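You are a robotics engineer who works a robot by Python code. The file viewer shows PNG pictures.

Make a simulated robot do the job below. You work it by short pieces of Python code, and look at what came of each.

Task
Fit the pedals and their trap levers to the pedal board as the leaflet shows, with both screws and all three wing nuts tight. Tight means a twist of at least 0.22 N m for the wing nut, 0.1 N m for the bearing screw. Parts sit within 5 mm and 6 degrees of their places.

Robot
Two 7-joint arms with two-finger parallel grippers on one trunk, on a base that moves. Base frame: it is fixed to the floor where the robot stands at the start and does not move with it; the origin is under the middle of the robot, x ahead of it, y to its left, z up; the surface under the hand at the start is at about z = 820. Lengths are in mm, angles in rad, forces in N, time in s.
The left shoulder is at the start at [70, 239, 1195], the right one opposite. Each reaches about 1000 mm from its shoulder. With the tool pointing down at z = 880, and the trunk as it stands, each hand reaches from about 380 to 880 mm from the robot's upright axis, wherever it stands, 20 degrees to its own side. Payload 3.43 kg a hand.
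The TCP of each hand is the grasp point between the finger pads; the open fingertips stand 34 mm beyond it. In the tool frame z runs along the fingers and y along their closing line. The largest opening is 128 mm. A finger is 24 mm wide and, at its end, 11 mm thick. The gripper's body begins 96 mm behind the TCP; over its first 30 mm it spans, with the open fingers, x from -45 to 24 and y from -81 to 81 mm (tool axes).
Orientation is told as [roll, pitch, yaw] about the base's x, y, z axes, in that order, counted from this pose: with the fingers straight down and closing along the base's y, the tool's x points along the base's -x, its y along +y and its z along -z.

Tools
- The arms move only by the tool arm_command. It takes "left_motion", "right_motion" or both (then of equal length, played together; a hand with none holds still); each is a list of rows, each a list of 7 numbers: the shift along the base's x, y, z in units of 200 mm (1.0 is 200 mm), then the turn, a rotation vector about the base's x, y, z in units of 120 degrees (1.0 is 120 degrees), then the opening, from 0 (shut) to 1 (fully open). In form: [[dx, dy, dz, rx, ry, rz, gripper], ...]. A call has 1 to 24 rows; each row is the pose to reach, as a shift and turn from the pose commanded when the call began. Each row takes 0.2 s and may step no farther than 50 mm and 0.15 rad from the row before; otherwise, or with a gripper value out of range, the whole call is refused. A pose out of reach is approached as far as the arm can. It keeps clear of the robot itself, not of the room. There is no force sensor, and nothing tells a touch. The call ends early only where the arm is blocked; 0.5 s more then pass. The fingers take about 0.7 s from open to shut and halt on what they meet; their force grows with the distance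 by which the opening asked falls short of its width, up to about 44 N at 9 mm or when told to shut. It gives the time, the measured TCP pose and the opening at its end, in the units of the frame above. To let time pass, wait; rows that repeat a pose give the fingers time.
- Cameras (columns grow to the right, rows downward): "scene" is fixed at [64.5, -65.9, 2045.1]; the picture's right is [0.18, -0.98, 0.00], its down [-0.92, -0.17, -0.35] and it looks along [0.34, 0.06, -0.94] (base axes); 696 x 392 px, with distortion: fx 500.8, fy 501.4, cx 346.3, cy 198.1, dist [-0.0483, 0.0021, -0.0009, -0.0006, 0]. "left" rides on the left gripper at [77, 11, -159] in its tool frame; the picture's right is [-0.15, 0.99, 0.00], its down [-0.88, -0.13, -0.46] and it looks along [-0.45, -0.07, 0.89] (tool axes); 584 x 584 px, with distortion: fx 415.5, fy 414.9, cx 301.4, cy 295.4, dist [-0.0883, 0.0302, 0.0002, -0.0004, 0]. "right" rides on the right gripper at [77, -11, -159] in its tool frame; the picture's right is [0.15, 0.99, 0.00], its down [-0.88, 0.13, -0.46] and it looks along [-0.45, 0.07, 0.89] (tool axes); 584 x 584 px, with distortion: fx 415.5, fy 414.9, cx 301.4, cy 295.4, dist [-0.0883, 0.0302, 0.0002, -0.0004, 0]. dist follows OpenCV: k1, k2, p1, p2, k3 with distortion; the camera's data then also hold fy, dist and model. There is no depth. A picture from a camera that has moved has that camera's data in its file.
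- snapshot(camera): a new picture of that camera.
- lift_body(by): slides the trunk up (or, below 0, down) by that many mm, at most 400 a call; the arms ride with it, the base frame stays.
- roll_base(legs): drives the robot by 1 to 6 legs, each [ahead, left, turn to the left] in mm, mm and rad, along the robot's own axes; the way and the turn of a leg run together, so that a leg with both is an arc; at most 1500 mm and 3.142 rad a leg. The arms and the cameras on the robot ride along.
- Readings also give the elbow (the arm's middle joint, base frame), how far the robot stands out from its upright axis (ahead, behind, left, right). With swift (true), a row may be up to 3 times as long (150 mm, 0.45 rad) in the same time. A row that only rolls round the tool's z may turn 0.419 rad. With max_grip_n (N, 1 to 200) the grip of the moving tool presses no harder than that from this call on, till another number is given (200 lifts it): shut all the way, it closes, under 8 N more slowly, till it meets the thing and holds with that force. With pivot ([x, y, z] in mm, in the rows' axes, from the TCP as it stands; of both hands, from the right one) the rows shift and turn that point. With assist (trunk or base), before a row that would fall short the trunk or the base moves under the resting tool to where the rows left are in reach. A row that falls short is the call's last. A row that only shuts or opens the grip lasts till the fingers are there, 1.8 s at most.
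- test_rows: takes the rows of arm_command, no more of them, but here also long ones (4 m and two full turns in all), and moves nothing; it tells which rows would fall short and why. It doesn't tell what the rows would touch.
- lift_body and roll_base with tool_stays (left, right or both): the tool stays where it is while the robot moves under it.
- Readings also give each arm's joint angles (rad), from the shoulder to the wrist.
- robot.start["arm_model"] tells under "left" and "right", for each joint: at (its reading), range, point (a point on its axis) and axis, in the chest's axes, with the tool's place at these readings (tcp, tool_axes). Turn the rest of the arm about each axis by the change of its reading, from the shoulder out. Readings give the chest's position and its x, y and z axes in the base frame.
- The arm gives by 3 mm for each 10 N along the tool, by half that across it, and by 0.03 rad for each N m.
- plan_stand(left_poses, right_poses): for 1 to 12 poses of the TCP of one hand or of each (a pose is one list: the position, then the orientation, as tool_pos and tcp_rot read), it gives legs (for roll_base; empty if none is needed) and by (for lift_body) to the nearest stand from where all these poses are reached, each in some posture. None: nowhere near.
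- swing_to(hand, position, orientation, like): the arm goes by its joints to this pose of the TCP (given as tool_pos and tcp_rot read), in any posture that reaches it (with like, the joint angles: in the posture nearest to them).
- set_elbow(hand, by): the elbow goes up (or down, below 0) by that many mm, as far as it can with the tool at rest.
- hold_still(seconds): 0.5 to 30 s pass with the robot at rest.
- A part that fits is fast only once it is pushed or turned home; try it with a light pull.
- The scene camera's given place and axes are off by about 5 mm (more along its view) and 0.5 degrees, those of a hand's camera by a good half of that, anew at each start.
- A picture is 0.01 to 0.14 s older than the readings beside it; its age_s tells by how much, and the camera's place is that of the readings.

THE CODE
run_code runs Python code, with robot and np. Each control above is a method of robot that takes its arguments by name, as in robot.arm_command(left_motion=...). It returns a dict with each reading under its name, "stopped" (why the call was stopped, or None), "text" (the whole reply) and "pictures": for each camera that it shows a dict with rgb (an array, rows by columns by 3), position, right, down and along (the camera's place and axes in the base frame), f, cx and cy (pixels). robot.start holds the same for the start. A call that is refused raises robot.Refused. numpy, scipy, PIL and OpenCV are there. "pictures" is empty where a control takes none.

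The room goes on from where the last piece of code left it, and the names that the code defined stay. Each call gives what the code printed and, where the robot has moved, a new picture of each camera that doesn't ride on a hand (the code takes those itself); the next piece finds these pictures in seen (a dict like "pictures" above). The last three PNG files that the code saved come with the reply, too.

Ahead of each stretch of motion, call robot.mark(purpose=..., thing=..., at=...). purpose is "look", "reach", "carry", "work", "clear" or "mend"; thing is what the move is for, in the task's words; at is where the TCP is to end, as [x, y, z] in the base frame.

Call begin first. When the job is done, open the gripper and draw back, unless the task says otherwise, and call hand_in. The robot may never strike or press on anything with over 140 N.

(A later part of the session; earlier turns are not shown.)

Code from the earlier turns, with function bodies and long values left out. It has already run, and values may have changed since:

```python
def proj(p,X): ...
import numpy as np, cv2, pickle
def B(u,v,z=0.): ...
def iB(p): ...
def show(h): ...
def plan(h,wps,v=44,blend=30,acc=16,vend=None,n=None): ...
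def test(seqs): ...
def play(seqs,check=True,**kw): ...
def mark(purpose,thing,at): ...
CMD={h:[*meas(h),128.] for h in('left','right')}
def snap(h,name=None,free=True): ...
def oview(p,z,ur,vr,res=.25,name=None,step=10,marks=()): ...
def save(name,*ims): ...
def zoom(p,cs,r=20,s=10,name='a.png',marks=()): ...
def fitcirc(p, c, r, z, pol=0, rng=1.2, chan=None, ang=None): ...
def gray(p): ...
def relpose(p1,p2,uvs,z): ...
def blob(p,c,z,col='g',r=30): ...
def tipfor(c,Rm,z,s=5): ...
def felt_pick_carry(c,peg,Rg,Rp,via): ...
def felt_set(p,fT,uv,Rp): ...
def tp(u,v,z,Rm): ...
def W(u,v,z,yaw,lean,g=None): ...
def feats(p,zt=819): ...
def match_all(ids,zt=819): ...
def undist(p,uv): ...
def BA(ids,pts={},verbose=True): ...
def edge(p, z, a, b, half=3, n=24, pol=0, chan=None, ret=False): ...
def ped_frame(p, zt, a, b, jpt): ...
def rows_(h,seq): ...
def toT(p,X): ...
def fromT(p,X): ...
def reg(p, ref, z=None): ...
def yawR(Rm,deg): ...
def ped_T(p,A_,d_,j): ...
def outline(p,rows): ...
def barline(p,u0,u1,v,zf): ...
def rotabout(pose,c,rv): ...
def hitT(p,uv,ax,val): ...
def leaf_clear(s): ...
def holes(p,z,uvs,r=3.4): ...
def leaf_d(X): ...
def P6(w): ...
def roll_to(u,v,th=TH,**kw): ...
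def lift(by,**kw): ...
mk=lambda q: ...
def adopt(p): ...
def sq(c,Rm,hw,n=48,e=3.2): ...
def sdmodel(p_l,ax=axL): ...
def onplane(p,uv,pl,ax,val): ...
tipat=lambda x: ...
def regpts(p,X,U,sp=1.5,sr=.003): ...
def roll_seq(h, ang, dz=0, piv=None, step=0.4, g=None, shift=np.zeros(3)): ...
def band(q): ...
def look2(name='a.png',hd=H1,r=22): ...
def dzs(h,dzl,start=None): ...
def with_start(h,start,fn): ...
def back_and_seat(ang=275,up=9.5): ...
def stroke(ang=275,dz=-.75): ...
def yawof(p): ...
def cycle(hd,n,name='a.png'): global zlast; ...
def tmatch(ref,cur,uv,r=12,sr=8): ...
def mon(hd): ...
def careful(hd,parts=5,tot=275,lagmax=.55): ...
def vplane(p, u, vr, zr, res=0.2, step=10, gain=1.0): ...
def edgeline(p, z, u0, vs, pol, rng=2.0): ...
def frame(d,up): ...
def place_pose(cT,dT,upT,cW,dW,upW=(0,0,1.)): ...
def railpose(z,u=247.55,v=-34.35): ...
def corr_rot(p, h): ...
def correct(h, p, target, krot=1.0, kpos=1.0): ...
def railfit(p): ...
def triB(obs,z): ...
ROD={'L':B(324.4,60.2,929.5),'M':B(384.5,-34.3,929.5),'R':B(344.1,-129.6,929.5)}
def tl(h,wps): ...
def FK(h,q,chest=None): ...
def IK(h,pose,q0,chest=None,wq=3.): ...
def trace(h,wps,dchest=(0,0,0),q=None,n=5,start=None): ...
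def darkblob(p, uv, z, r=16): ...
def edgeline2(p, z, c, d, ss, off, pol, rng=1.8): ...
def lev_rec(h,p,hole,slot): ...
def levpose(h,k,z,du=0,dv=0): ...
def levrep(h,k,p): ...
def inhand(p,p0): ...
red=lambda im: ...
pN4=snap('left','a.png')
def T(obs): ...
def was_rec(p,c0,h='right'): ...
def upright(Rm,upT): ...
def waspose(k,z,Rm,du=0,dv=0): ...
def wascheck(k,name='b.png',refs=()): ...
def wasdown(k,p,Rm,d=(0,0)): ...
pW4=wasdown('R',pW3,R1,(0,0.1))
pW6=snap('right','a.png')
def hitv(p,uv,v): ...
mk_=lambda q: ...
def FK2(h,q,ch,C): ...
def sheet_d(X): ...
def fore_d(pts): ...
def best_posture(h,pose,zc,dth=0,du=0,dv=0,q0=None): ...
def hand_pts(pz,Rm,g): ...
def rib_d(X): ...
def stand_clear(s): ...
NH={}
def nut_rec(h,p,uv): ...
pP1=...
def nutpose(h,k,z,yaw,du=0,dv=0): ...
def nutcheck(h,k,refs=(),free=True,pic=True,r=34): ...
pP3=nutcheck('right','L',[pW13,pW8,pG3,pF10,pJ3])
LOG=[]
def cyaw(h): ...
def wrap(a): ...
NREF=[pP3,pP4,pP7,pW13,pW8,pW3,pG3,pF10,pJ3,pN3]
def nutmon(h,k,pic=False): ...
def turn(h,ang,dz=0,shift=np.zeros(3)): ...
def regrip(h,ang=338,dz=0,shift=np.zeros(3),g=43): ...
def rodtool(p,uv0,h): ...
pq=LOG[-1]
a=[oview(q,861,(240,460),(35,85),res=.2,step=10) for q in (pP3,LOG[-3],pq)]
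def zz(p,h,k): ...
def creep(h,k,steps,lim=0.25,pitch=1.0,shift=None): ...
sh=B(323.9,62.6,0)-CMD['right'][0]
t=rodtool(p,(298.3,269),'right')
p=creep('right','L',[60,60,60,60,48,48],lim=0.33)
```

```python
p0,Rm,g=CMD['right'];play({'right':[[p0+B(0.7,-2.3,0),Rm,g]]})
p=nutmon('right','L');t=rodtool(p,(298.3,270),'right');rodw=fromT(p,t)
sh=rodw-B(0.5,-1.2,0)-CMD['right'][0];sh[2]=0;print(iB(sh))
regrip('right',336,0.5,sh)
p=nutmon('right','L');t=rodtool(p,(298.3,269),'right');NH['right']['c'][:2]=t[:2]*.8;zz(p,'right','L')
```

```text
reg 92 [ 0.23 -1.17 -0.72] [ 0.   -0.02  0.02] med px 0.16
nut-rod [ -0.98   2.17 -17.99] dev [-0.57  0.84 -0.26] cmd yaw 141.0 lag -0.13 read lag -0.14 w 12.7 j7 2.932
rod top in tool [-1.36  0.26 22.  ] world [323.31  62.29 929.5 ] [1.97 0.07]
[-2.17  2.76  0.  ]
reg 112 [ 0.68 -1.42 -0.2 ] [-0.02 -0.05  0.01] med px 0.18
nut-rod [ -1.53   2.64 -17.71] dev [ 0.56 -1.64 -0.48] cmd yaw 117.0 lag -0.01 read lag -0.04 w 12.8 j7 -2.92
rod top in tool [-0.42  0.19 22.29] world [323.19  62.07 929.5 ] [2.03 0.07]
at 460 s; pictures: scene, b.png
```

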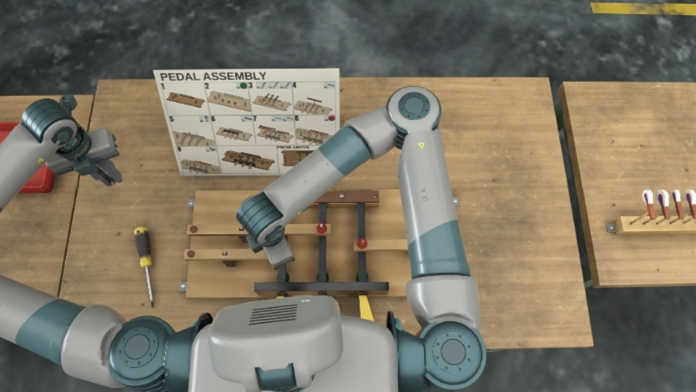

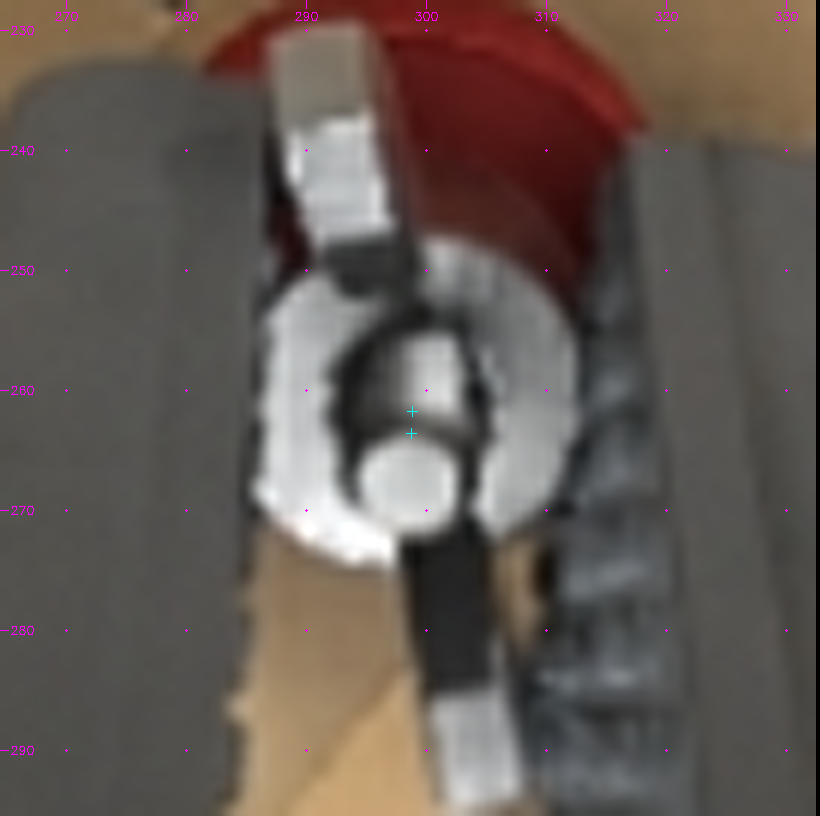

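```python
p=creep('right','L',[50,50,50,50,46,45,45],lim=0.30,shift=B(0.5,-0.9,0))
```

```text
reg 295 [-0.82 -1.34 -0.04] [0.   0.01 0.04] med px 0.19
nut-rod [ -0.6    1.77 -18.21] dev [ 0.57 -0.57 -0.84] cmd yaw 67.0 lag 0.38 read lag 0.4 w 12.8 j7 -2.058
at 462 s; pictures: scene, b.png, a.png
```

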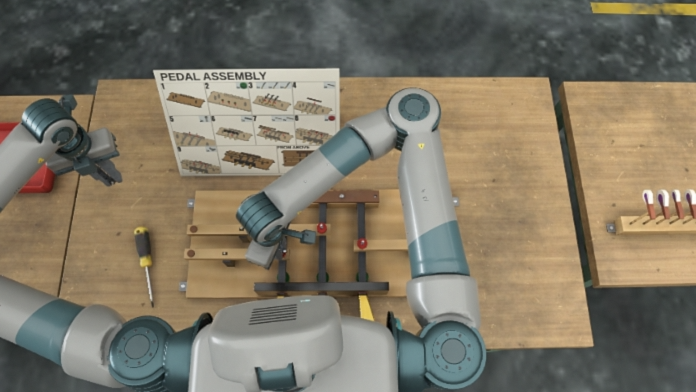

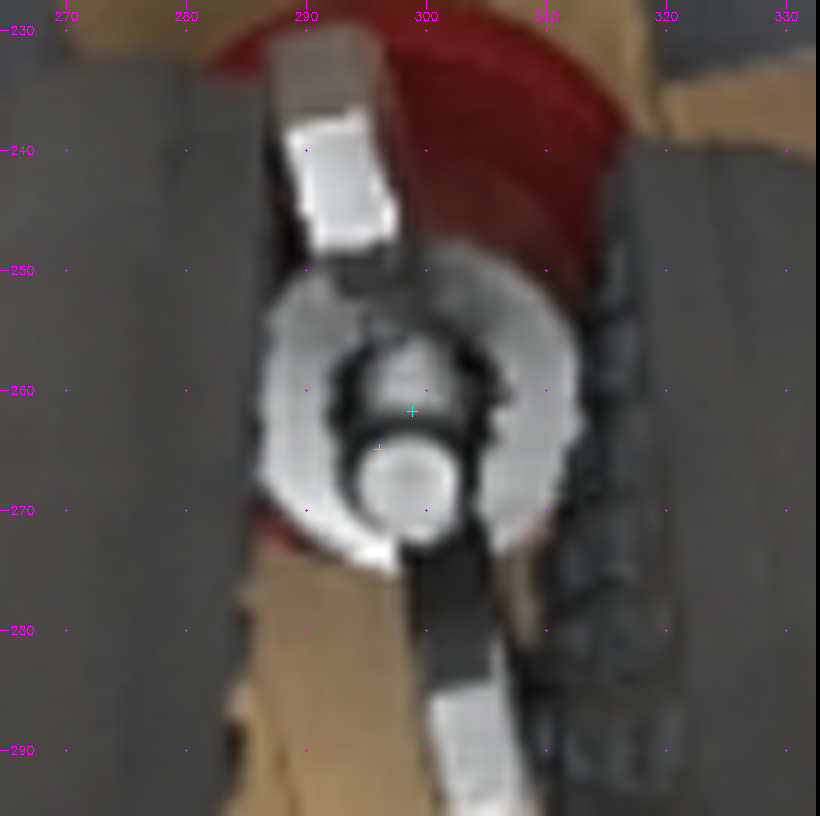

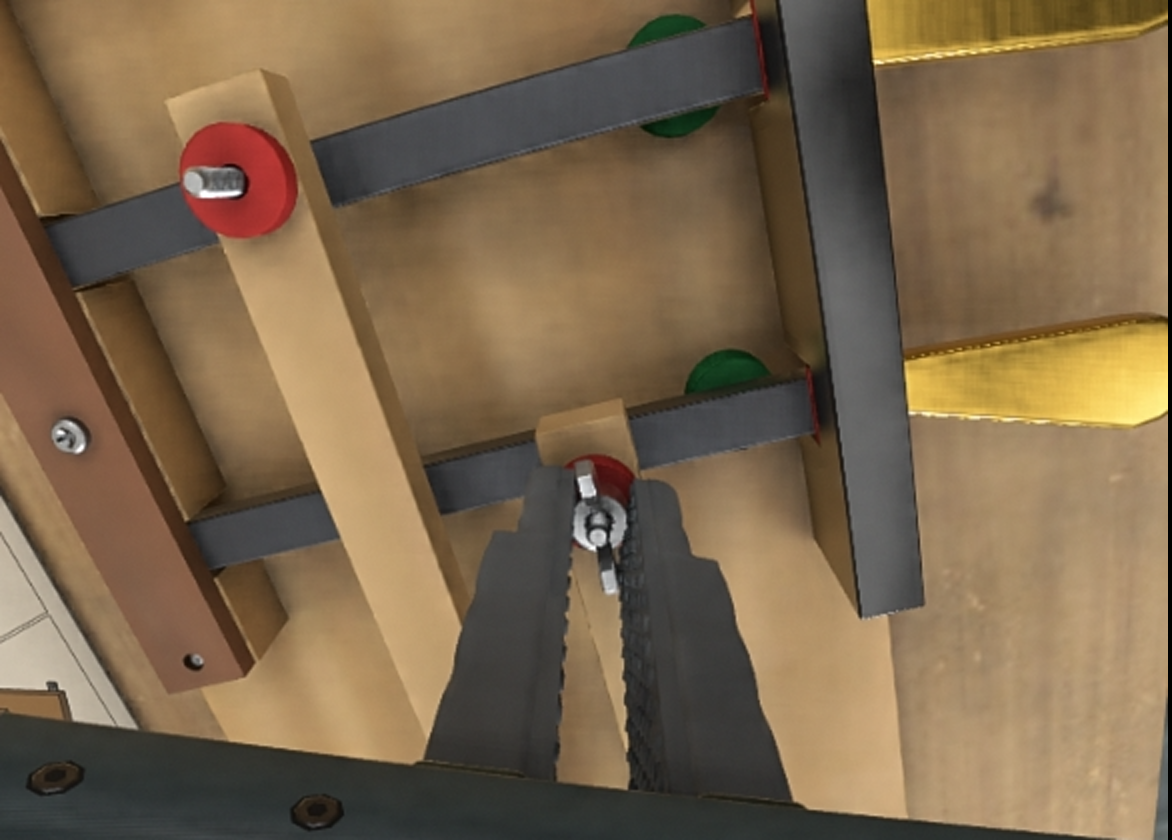

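```python
p=creep('right','L',[15],lim=0.30)
```

```text
reg 222 [-0.67 -1.24 -0.22] [-0.01  0.    0.06] med px 0.2
nut-rod [ -0.54   1.41 -18.34] dev [ 0.64 -0.87 -0.93] cmd yaw 52.0 lag 0.4 read lag 0.39 w 12.8 j7 -1.796
at 463 s; pictures: scene, b.png, a.png
```

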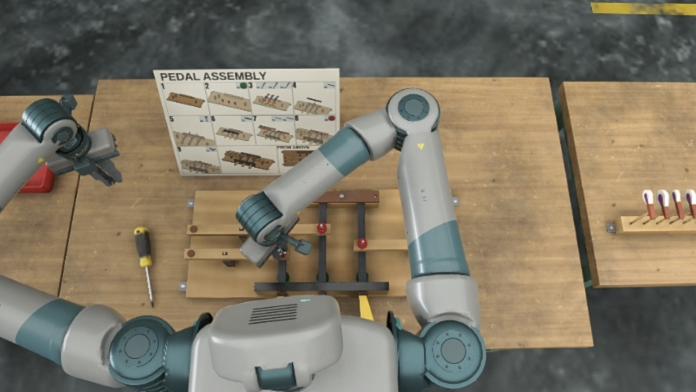

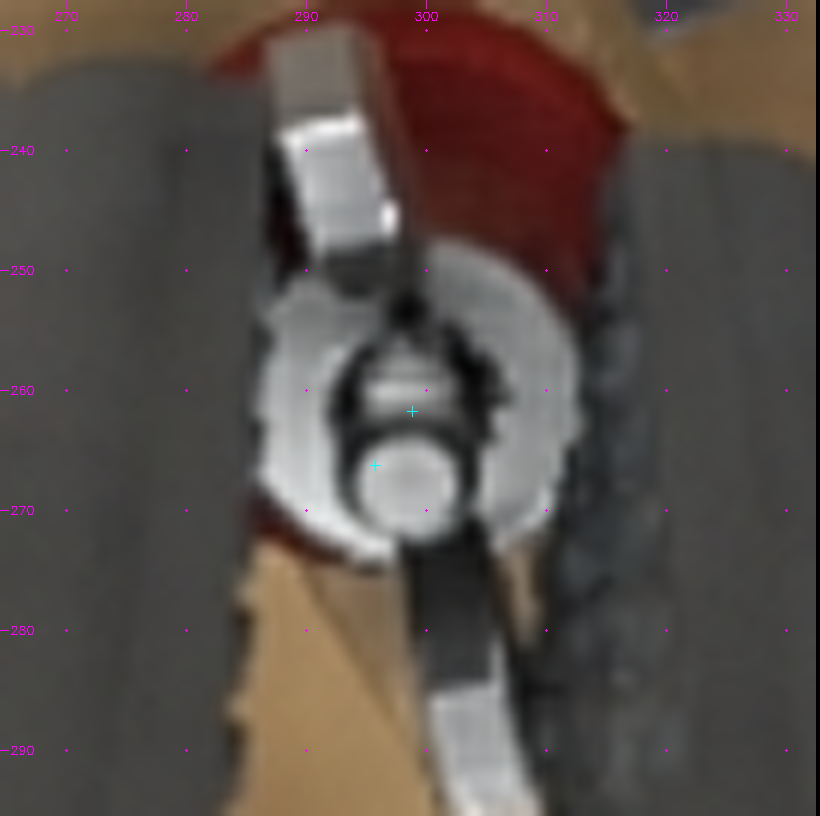

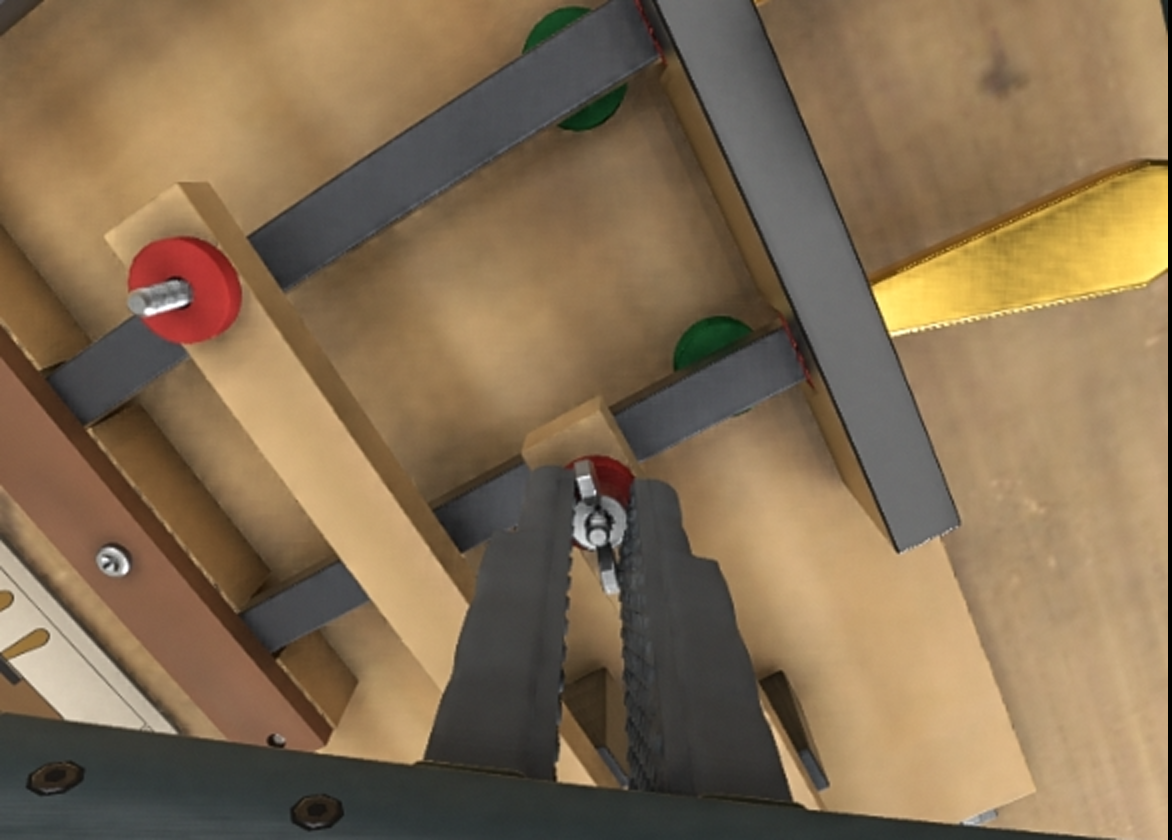

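```python
p=creep('right','L',[20,20,20,20],lim=0.72)
```

```text
reg 137 [-1.04 -0.58  0.51] [0.01 0.01 0.03] med px 0.17
nut-rod [ -0.66   0.95 -17.77] dev [ 0.66 -1.38 -0.31] cmd yaw 32.0 lag 0.63 read lag 0.57 w 12.8 j7 -1.457
reg 111 [-0.48 -0.17 -1.06] [-0.01 -0.01  0.17] med px 0.13
nut-rod [ -0.62   1.29 -18.46] dev [ 0.77 -0.95 -0.94] cmd yaw 12.0 lag 0.68 read lag 0.51 w 12.8 j7 -1.11
reg 67 [-1.2   0.33 -0.07] [ 0.02  0.01 -0.03] med px 0.25
nut-rod [ -0.93   0.63 -17.39] dev [ 0.47 -1.66  0.18] cmd yaw -8.0 lag 0.59 read lag 0.69 w 12.8 j7 -0.759
reg 64 [-1.42  0.46  0.1 ] [0.01 0.02 0.06] med px 0.36
nut-rod [ -0.35   1.24 -17.89] dev [ 1.09 -1.15 -0.27] cmd yaw -28.0 lag 0.68 read lag 0.69 w 12.8 j7 -0.412
at 467 s; pictures: scene, b.png, a.png
```

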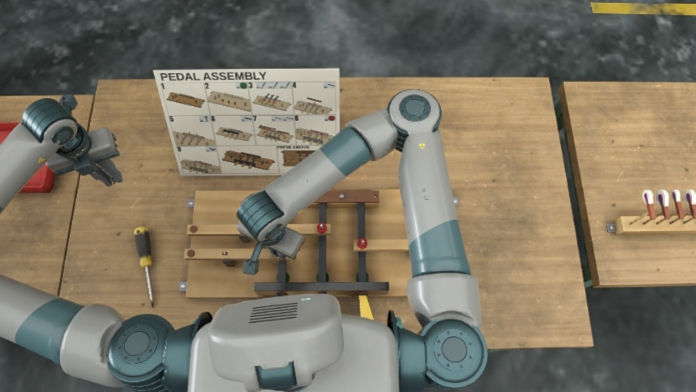

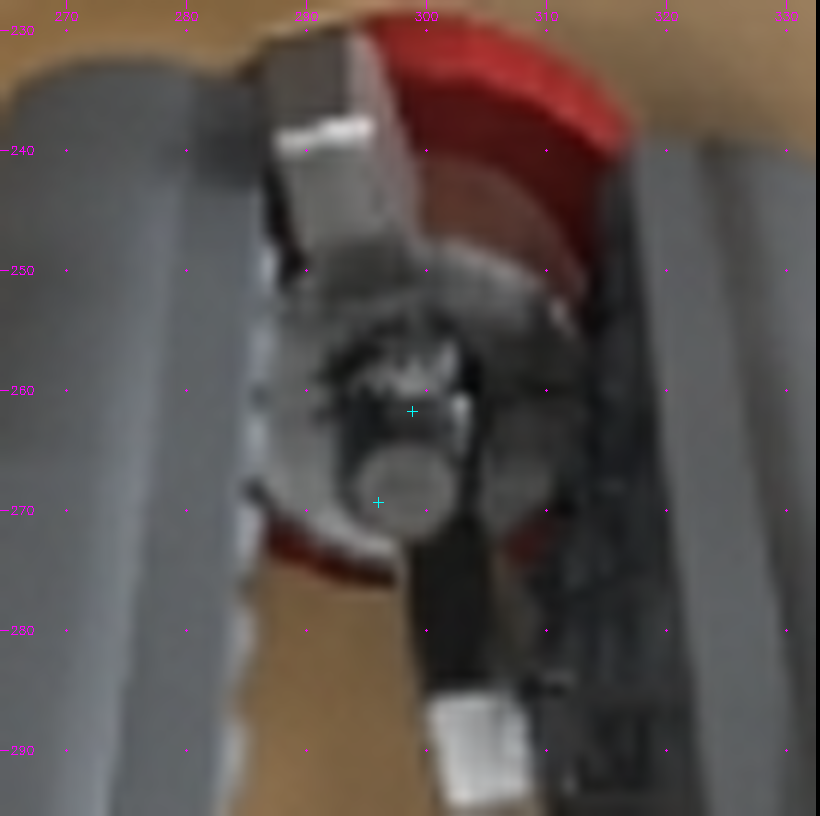

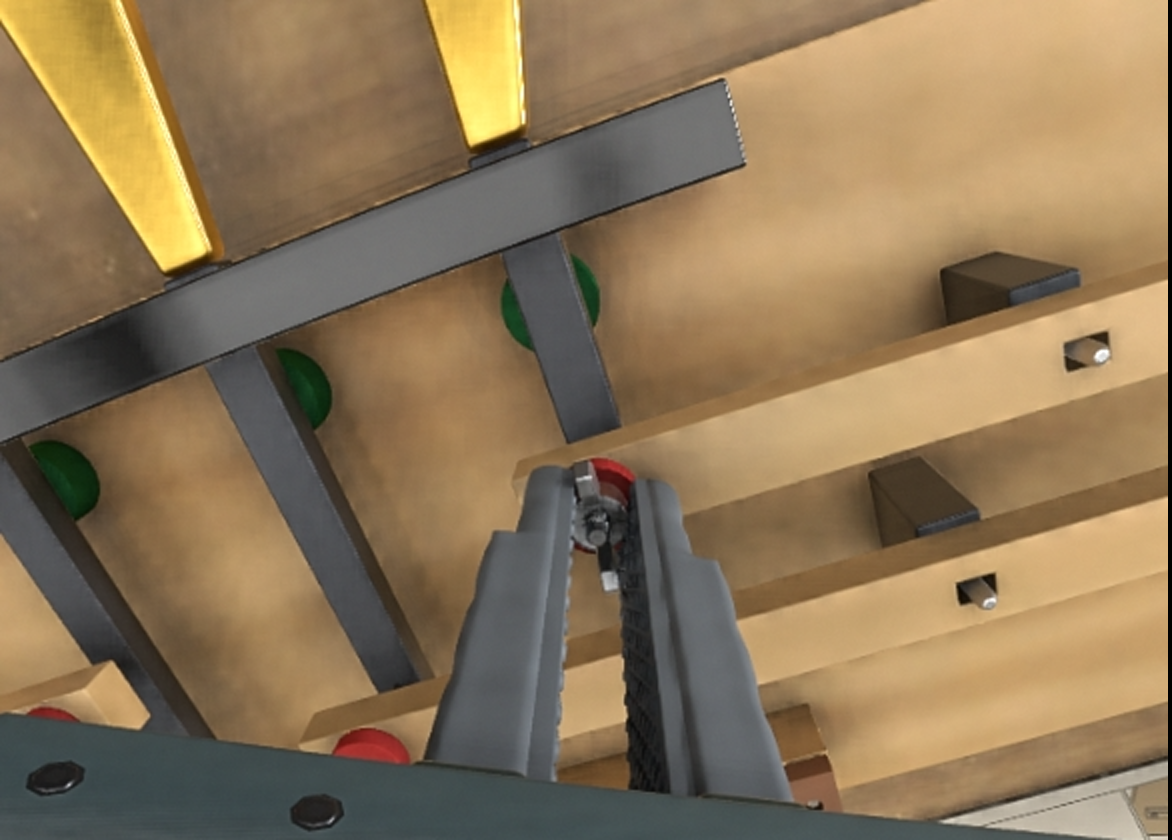

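```python
p=creep('right','L',[25,25,25],lim=0.98)
```

```text
reg 131 [-1.35  1.07  0.72] [0.03 0.05 0.07] med px 0.44
nut-rod [ -0.66   2.55 -17.69] dev [ 0.7  -0.06  0.  ] cmd yaw -53.0 lag 2.9 read lag 2.89 w 14.3 j7 -0.01
at 468 s; pictures: scene, b.png, a.png
```

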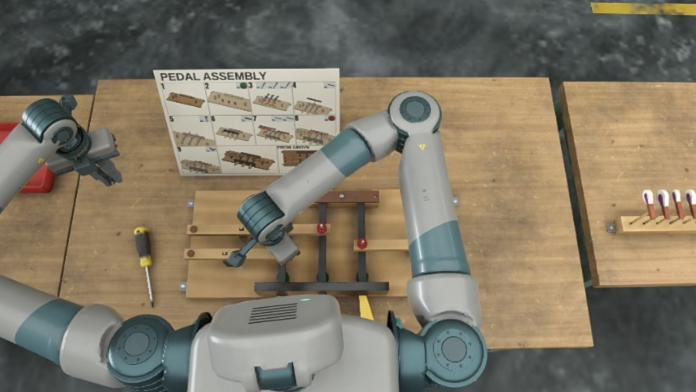

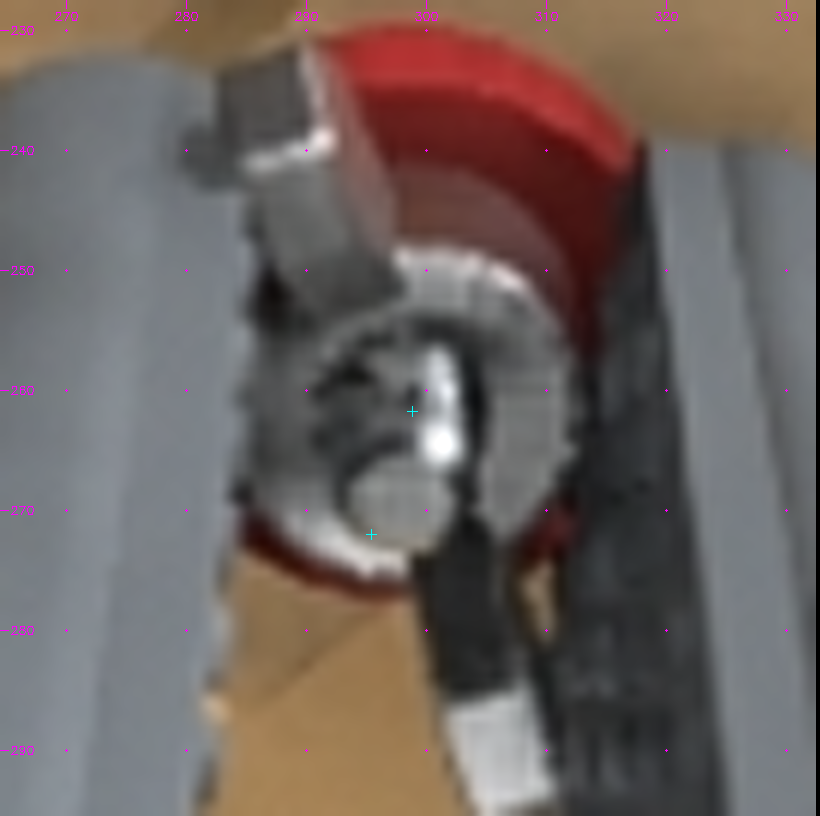

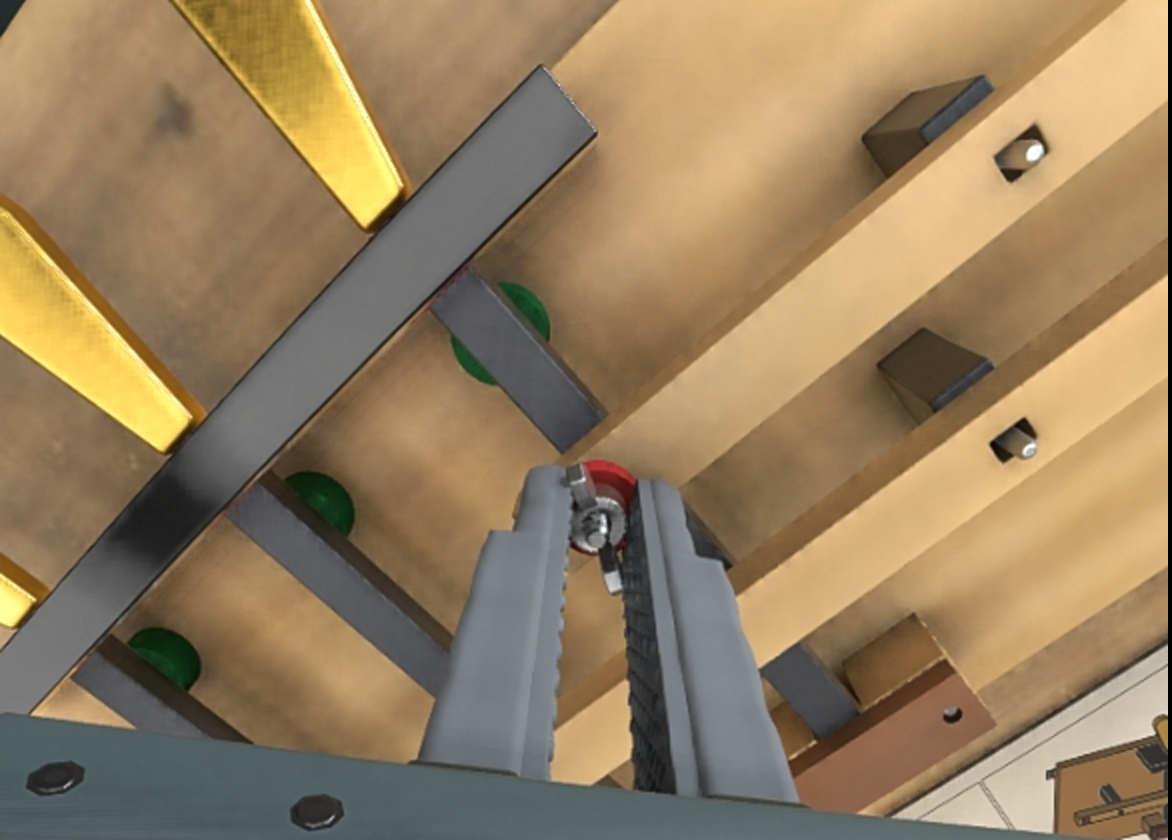

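```python
mark('clear','wing nut',W(324,62,975,-53,0)[0])
p0,Rm,g=CMD['right'];play({'right':[[p0,Rm,42]]})
p=nutmon('right','L',True);zz(p,'right','L')
wr=[W(324,62,972,-53,0,42),W(450,-170,1010,-70,30),W(690,-235,1050,-90,88)]
q=trace('right',wr);sr=plan('right',wr,v=44,blend=22);print(len(sr),test({'right':sr}),stand_clear(sr))
for yw in(225,235):
    q=trace('left',[W(420,200,985,(200+yw)/2,0),W(344,-130,965,yw,0),W(344,-130,920,yw,0)])
```

```text
reg 167 [-0.84  0.81 -0.27] [0.05 0.01 0.04] med px 0.35
nut-rod [ -2.96   2.79 -18.22] dev [-1.33  0.01 -0.52] cmd yaw -53.0 lag -0.02 read lag -0.03 w 41.5 j7 0.037
   [324.  62. 972.] q [ 1.6   0.02 -1.49  2.25 -1.5   1.62  0.02] err 0.0 elb [ 507. -222. 1225.]
   [ 450. -170. 1010.] q [ 1.35  0.98 -1.19  2.17 -1.21  1.41 -0.74] err 0.0 elb [ 338. -586. 1166.]
   [ 690. -235. 1050.] q [ 0.98  0.79 -0.85  1.14 -0.52  1.4  -1.5 ] err 0.0 elb [ 353. -536. 1052.]
18 every row is in reach [228, 241, 233, 219, 204, 187, 178, 174, 169, 154, 141, 130, 124, 124, 129, 139, 148, 152]
   [420. 200. 985.] q [ 1.39  0.82 -1.19  2.41 -1.47  1.83  2.15] err 0.0 elb [ 390.  525. 1165.]
   [ 344. -130.  965.] q [ 1.44 -0.09 -1.4   2.08 -1.59  1.79  2.95] err 0.0 elb [ 499.  161. 1161.]
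   [ 344. -130.  920.] q [ 1.38 -0.08 -1.48  2.08 -1.69  1.76  2.93] err 0.0 elb [ 496.  166. 1131.]
   [420. 200. 985.] q [ 1.39  0.82 -1.19  2.41 -1.47  1.83  2.23] err 0.0 elb [ 390.  525. 1166.]
   [ 344. -130.  965.] q [ 2.13 -0.16 -1.93  2.08 -1.22  0.94  2.98] err 0.0 elb [ 438.  135. 1423.]
   [ 344. -130.  920.] q [ 2.19 -0.26 -2.1   2.08 -1.22  0.73  2.98] err 0.0 elb [ 418.   93. 1433.]
at 469 s; pictures: scene, a.png, b.png
```

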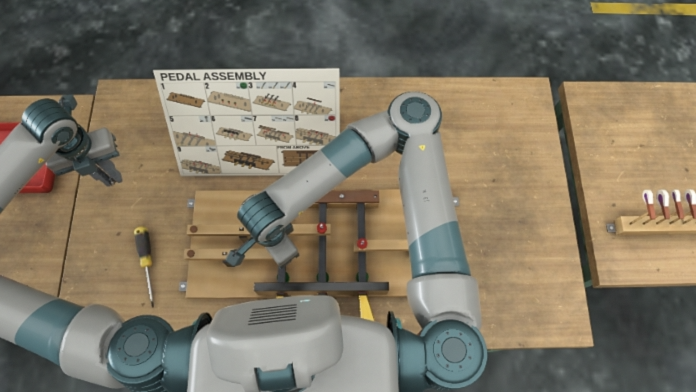

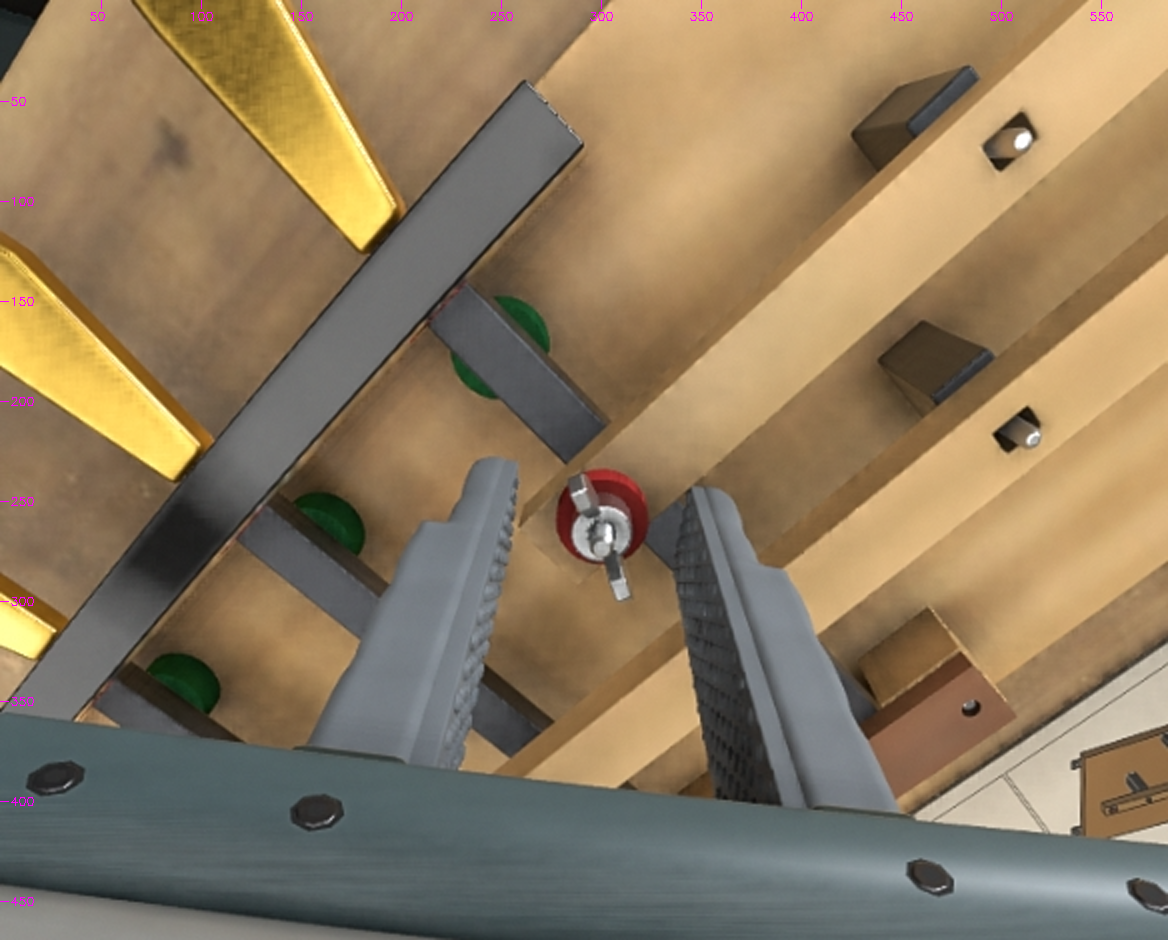

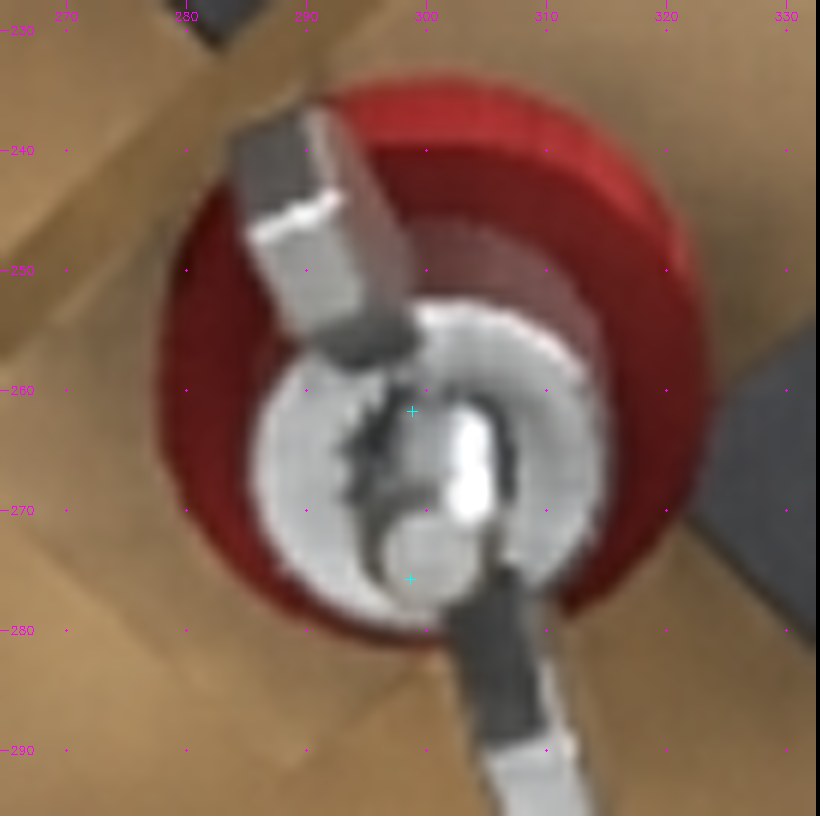

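```python
wl=[W(410,200,985,208,0),nutpose('left','R',962,220,4,25),nutpose('left','R',933.5,220)]
sl=plan('left',wl,v=42,blend=22);print(len(sl),len(sr))
sl=[list(CMD['left'])]*7+sl;sr=sr+[sr[-1]]*(len(sl)-len(sr))
print(len(sl),test({'left':sl,'right':sr}))
print(np.array([np.r_[iB(x[0]+40*x[1][:,2]),iB(y[0]+34*y[1][:,2])] for x,y in zip(sl,sr)]).round(0)[::2])
if 'every' in test({'left':sl,'right':sr}):
    mark('carry','wing nut',nutpose('left','R',915,220)[0])
    play({'left':sl,'right':sr});show('left');show('right')
    NREF+=[pN4,pW4,pP1,pW6]
    pO5=nutcheck('left','R',NREF)
    pX1=snap('right','c.png')
```

```text
17 18
24 every row is in reach
[[ 480.  440.  979.  323.   63.  933.]
 [ 480.  440.  979.  342.   28.  977.]
 [ 480.  440.  979.  380.  -42.  988.]
 [ 480.  440.  979.  418. -112. 1000.]
 [ 467.  396.  979.  462. -173. 1011.]
 [ 445.  320.  979.  519. -186. 1020.]
 [ 423.  244.  979.  577. -201. 1029.]
 [ 403.  167.  977.  635. -218. 1040.]
 [ 388.   90.  973.  682. -233. 1049.]
 [ 372.   12.  968.  690. -235. 1050.]
 [ 356.  -66.  964.  690. -235. 1050.]
 [ 345. -123.  941.  690. -235. 1050.]]
left tcp [362.9 -62.  975.8] tipB [ 344.94 -128.62  941.8 ] err [0.52 1.27 2.83] [-0.04  0.04 -0.24] w 13.5 q [ 1.49 -0.07 -1.5   2.11 -1.6   1.68  2.87] elb [462.1, 259.2, 1178.6] t 474.8
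right tcp [ 728.8 -134.5 1051.1] tipB [ 690.82 -234.08 1050.12] err [ 0.74  1.07 -0.09] [0.33 0.18 0.18] w 41.5 q [ 0.99  0.81 -0.88  1.18 -0.49  1.37 -1.5 ] elb [445.0, -471.1, 1052.6] t 474.8
reg 90 [ 1.38  0.85 -0.28] [ 0.04 -0.02  0.1 ] med px 0.21
read-cmd [0.75 1.15 2.83] cam-cmd [-0.19  0.39  1.7 ] rot [-0.04  0.04 -0.08]
nut-rod [1.54 1.34 5.23] yaw -140.08
at 475 s; pictures: scene, a.png, b.png, c.png
```

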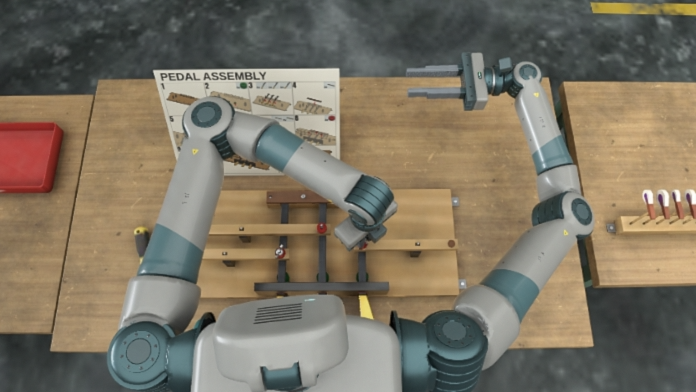

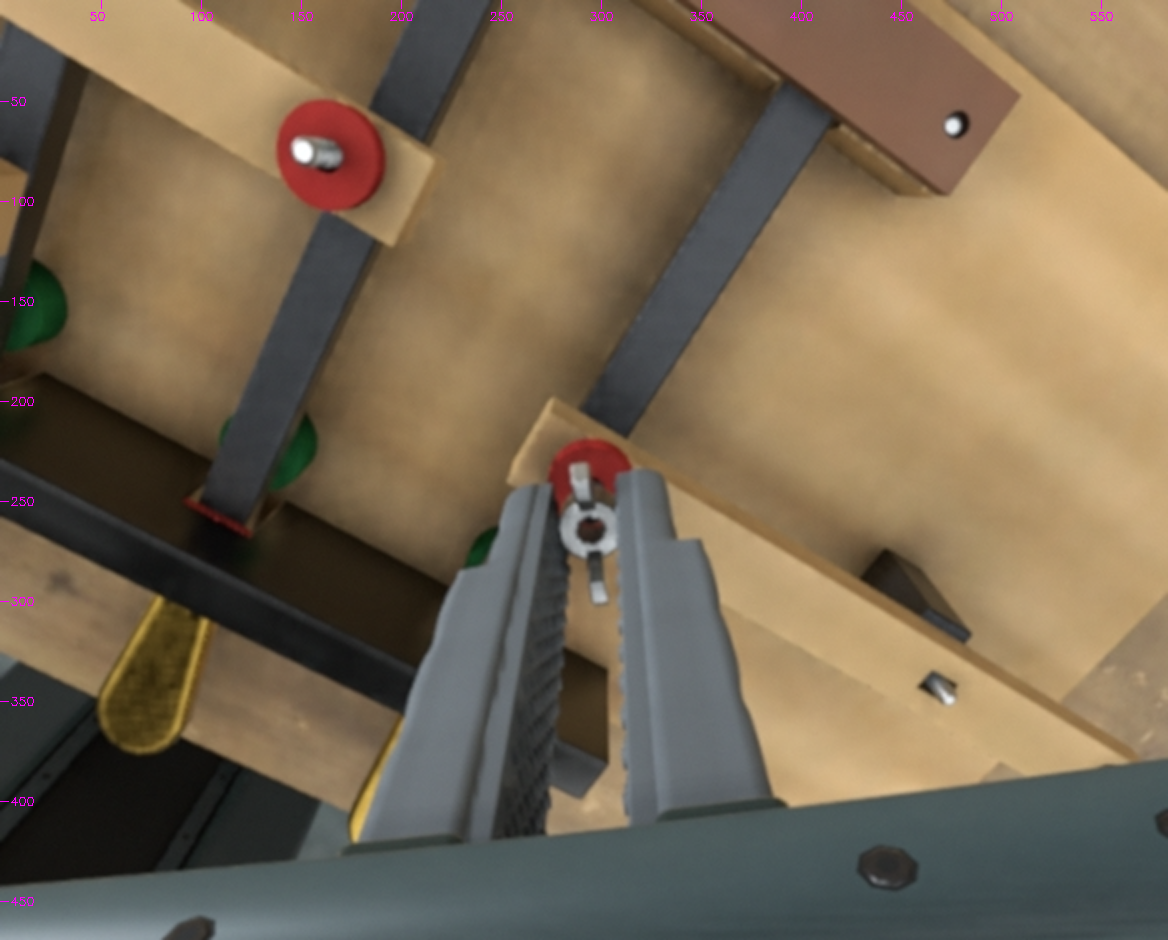

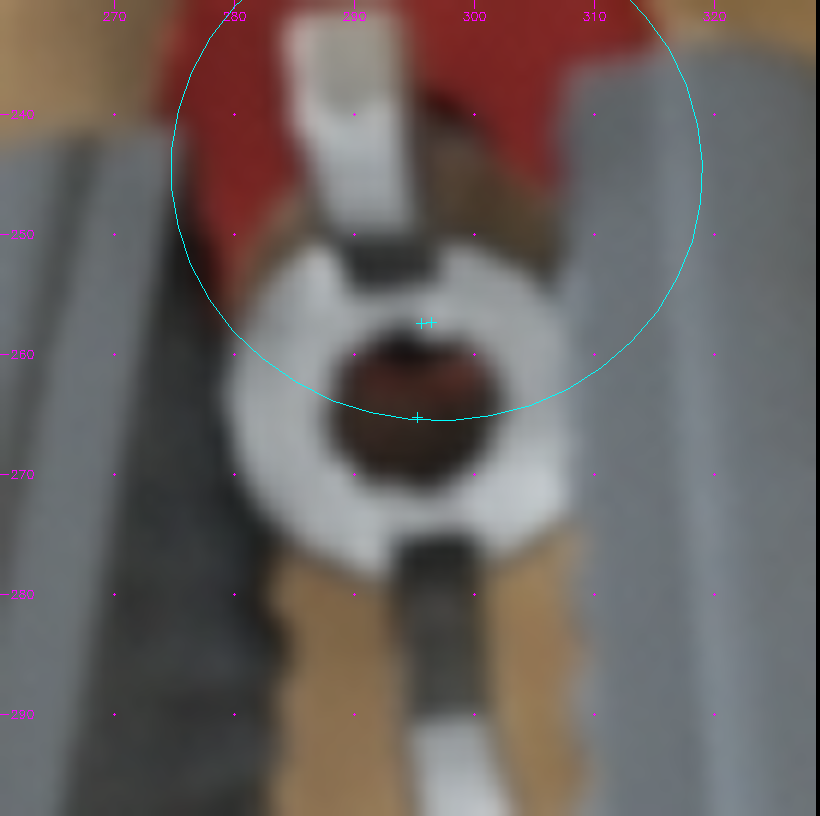

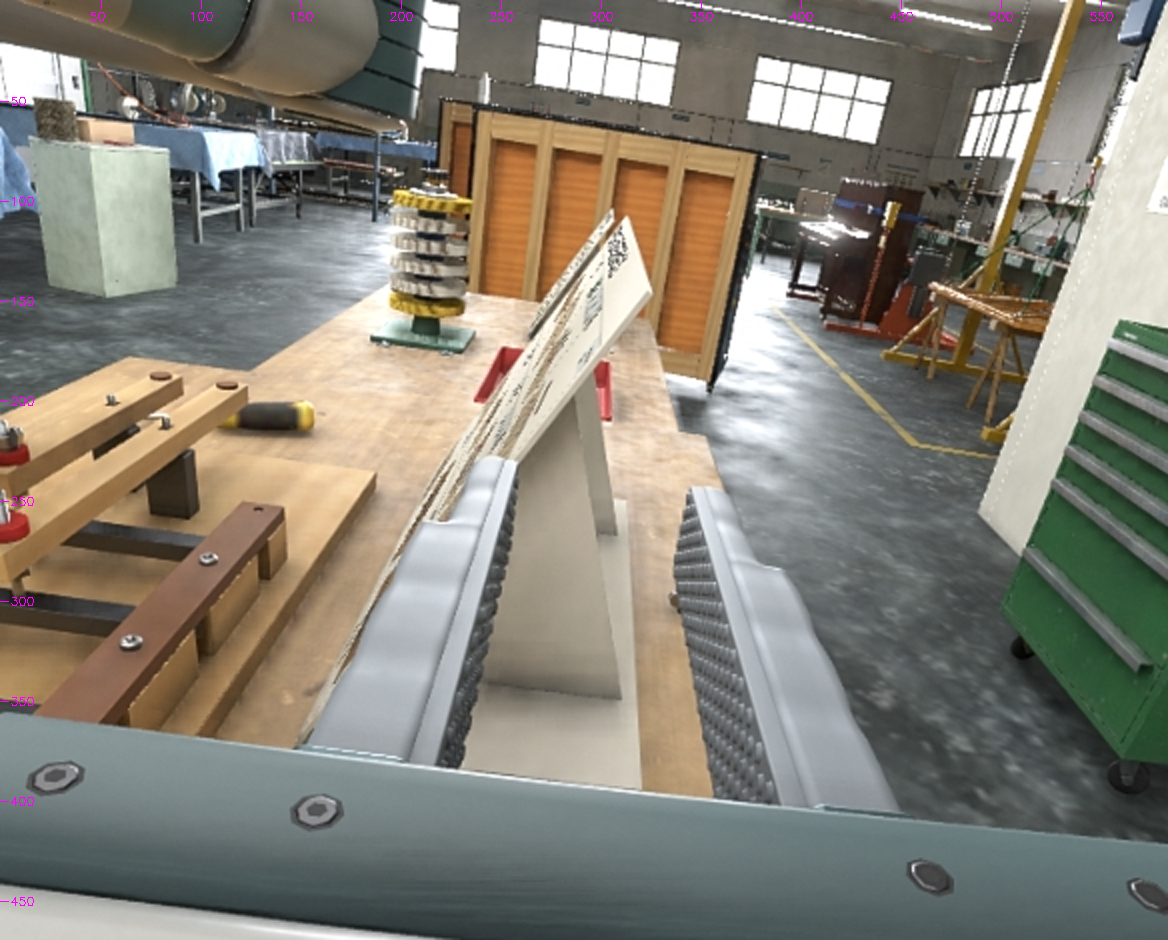

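```python
def topfit(p,X,r=2.1):
    a=fitcirc(p,X,r,X[2],pol=-1,rng=1.2);print(iB(a[0]-X).round(2),np.round(a[1:],2));return a[0]-X
e=topfit(pO5,ROD['M'])
save('a.png',oview(pO5,929.5,(374,395),(-45,-24),res=.04,step=2),oview(pO5,911.5,(326,362),(-148,-112),res=.06,step=2,),oview(pO5,911,(333,354),(-270,-249),res=.04,step=2))
a=fitcirc(pO5,ROD['R']-[0,0,25.5],12,904,pol=-1,rng=2,chan=red,ang=(-10,90));print(iB(a[0]),a[1:])
```

```text
[-1.    0.78  0.  ] [2.12 0.08]
[ 343.92 -128.43  904.  ] (np.float64(11.899879245697935), 0.09204282027059021)
at 475 s; pictures: a.png
```

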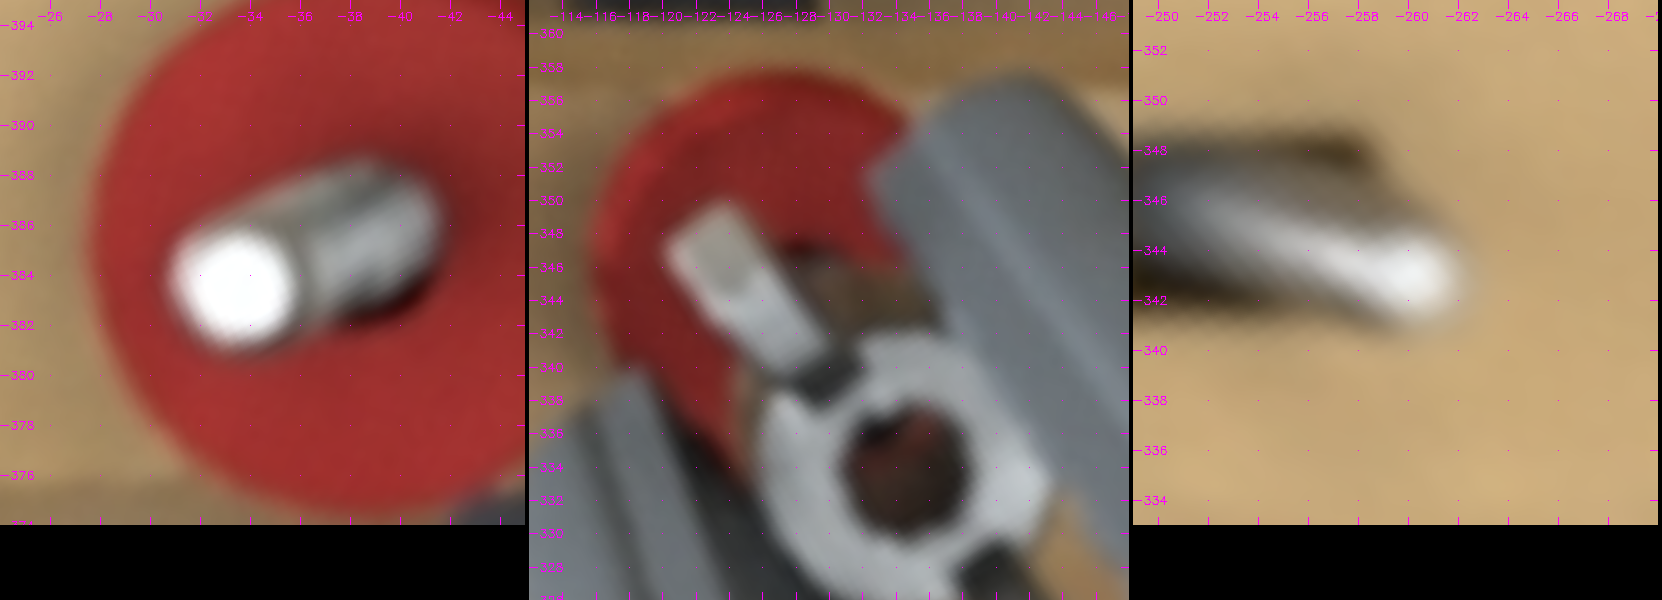

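```python
t=correct('left',pO5,nutpose('left','R',930.6,220,-0.5,0.7),krot=0)
mark('work','wing nut',nutpose('left','R',911.5,220)[0])
play({'left':[t,t]})
pO6=nutcheck('left','R',NREF);topfit(pO6,ROD['M'])
a=fitcirc(pO6,ROD['R']-[0,0,25.5],12,904,pol=-1,rng=2,chan=red,ang=(-10,90));print(iB(a[0]),a[1:])
```

```text
reg 89 [ 0.65  0.36 -0.61] [ 0.06 -0.    0.04] med px 0.19
read-cmd [ 0.96 -0.01  0.65] cam-cmd [ 1.25 -0.95  0.79] rot [ 0.01  0.06 -0.15]
nut-rod [-0.54 -0.1   1.25] yaw -140.15
[-0.99  0.47  0.  ] [2.15 0.04]
[ 343.92 -128.72  904.  ] (np.float64(12.028645062681333), 0.033279162462826584)
at 475 s; pictures: scene, a.png, b.png
```

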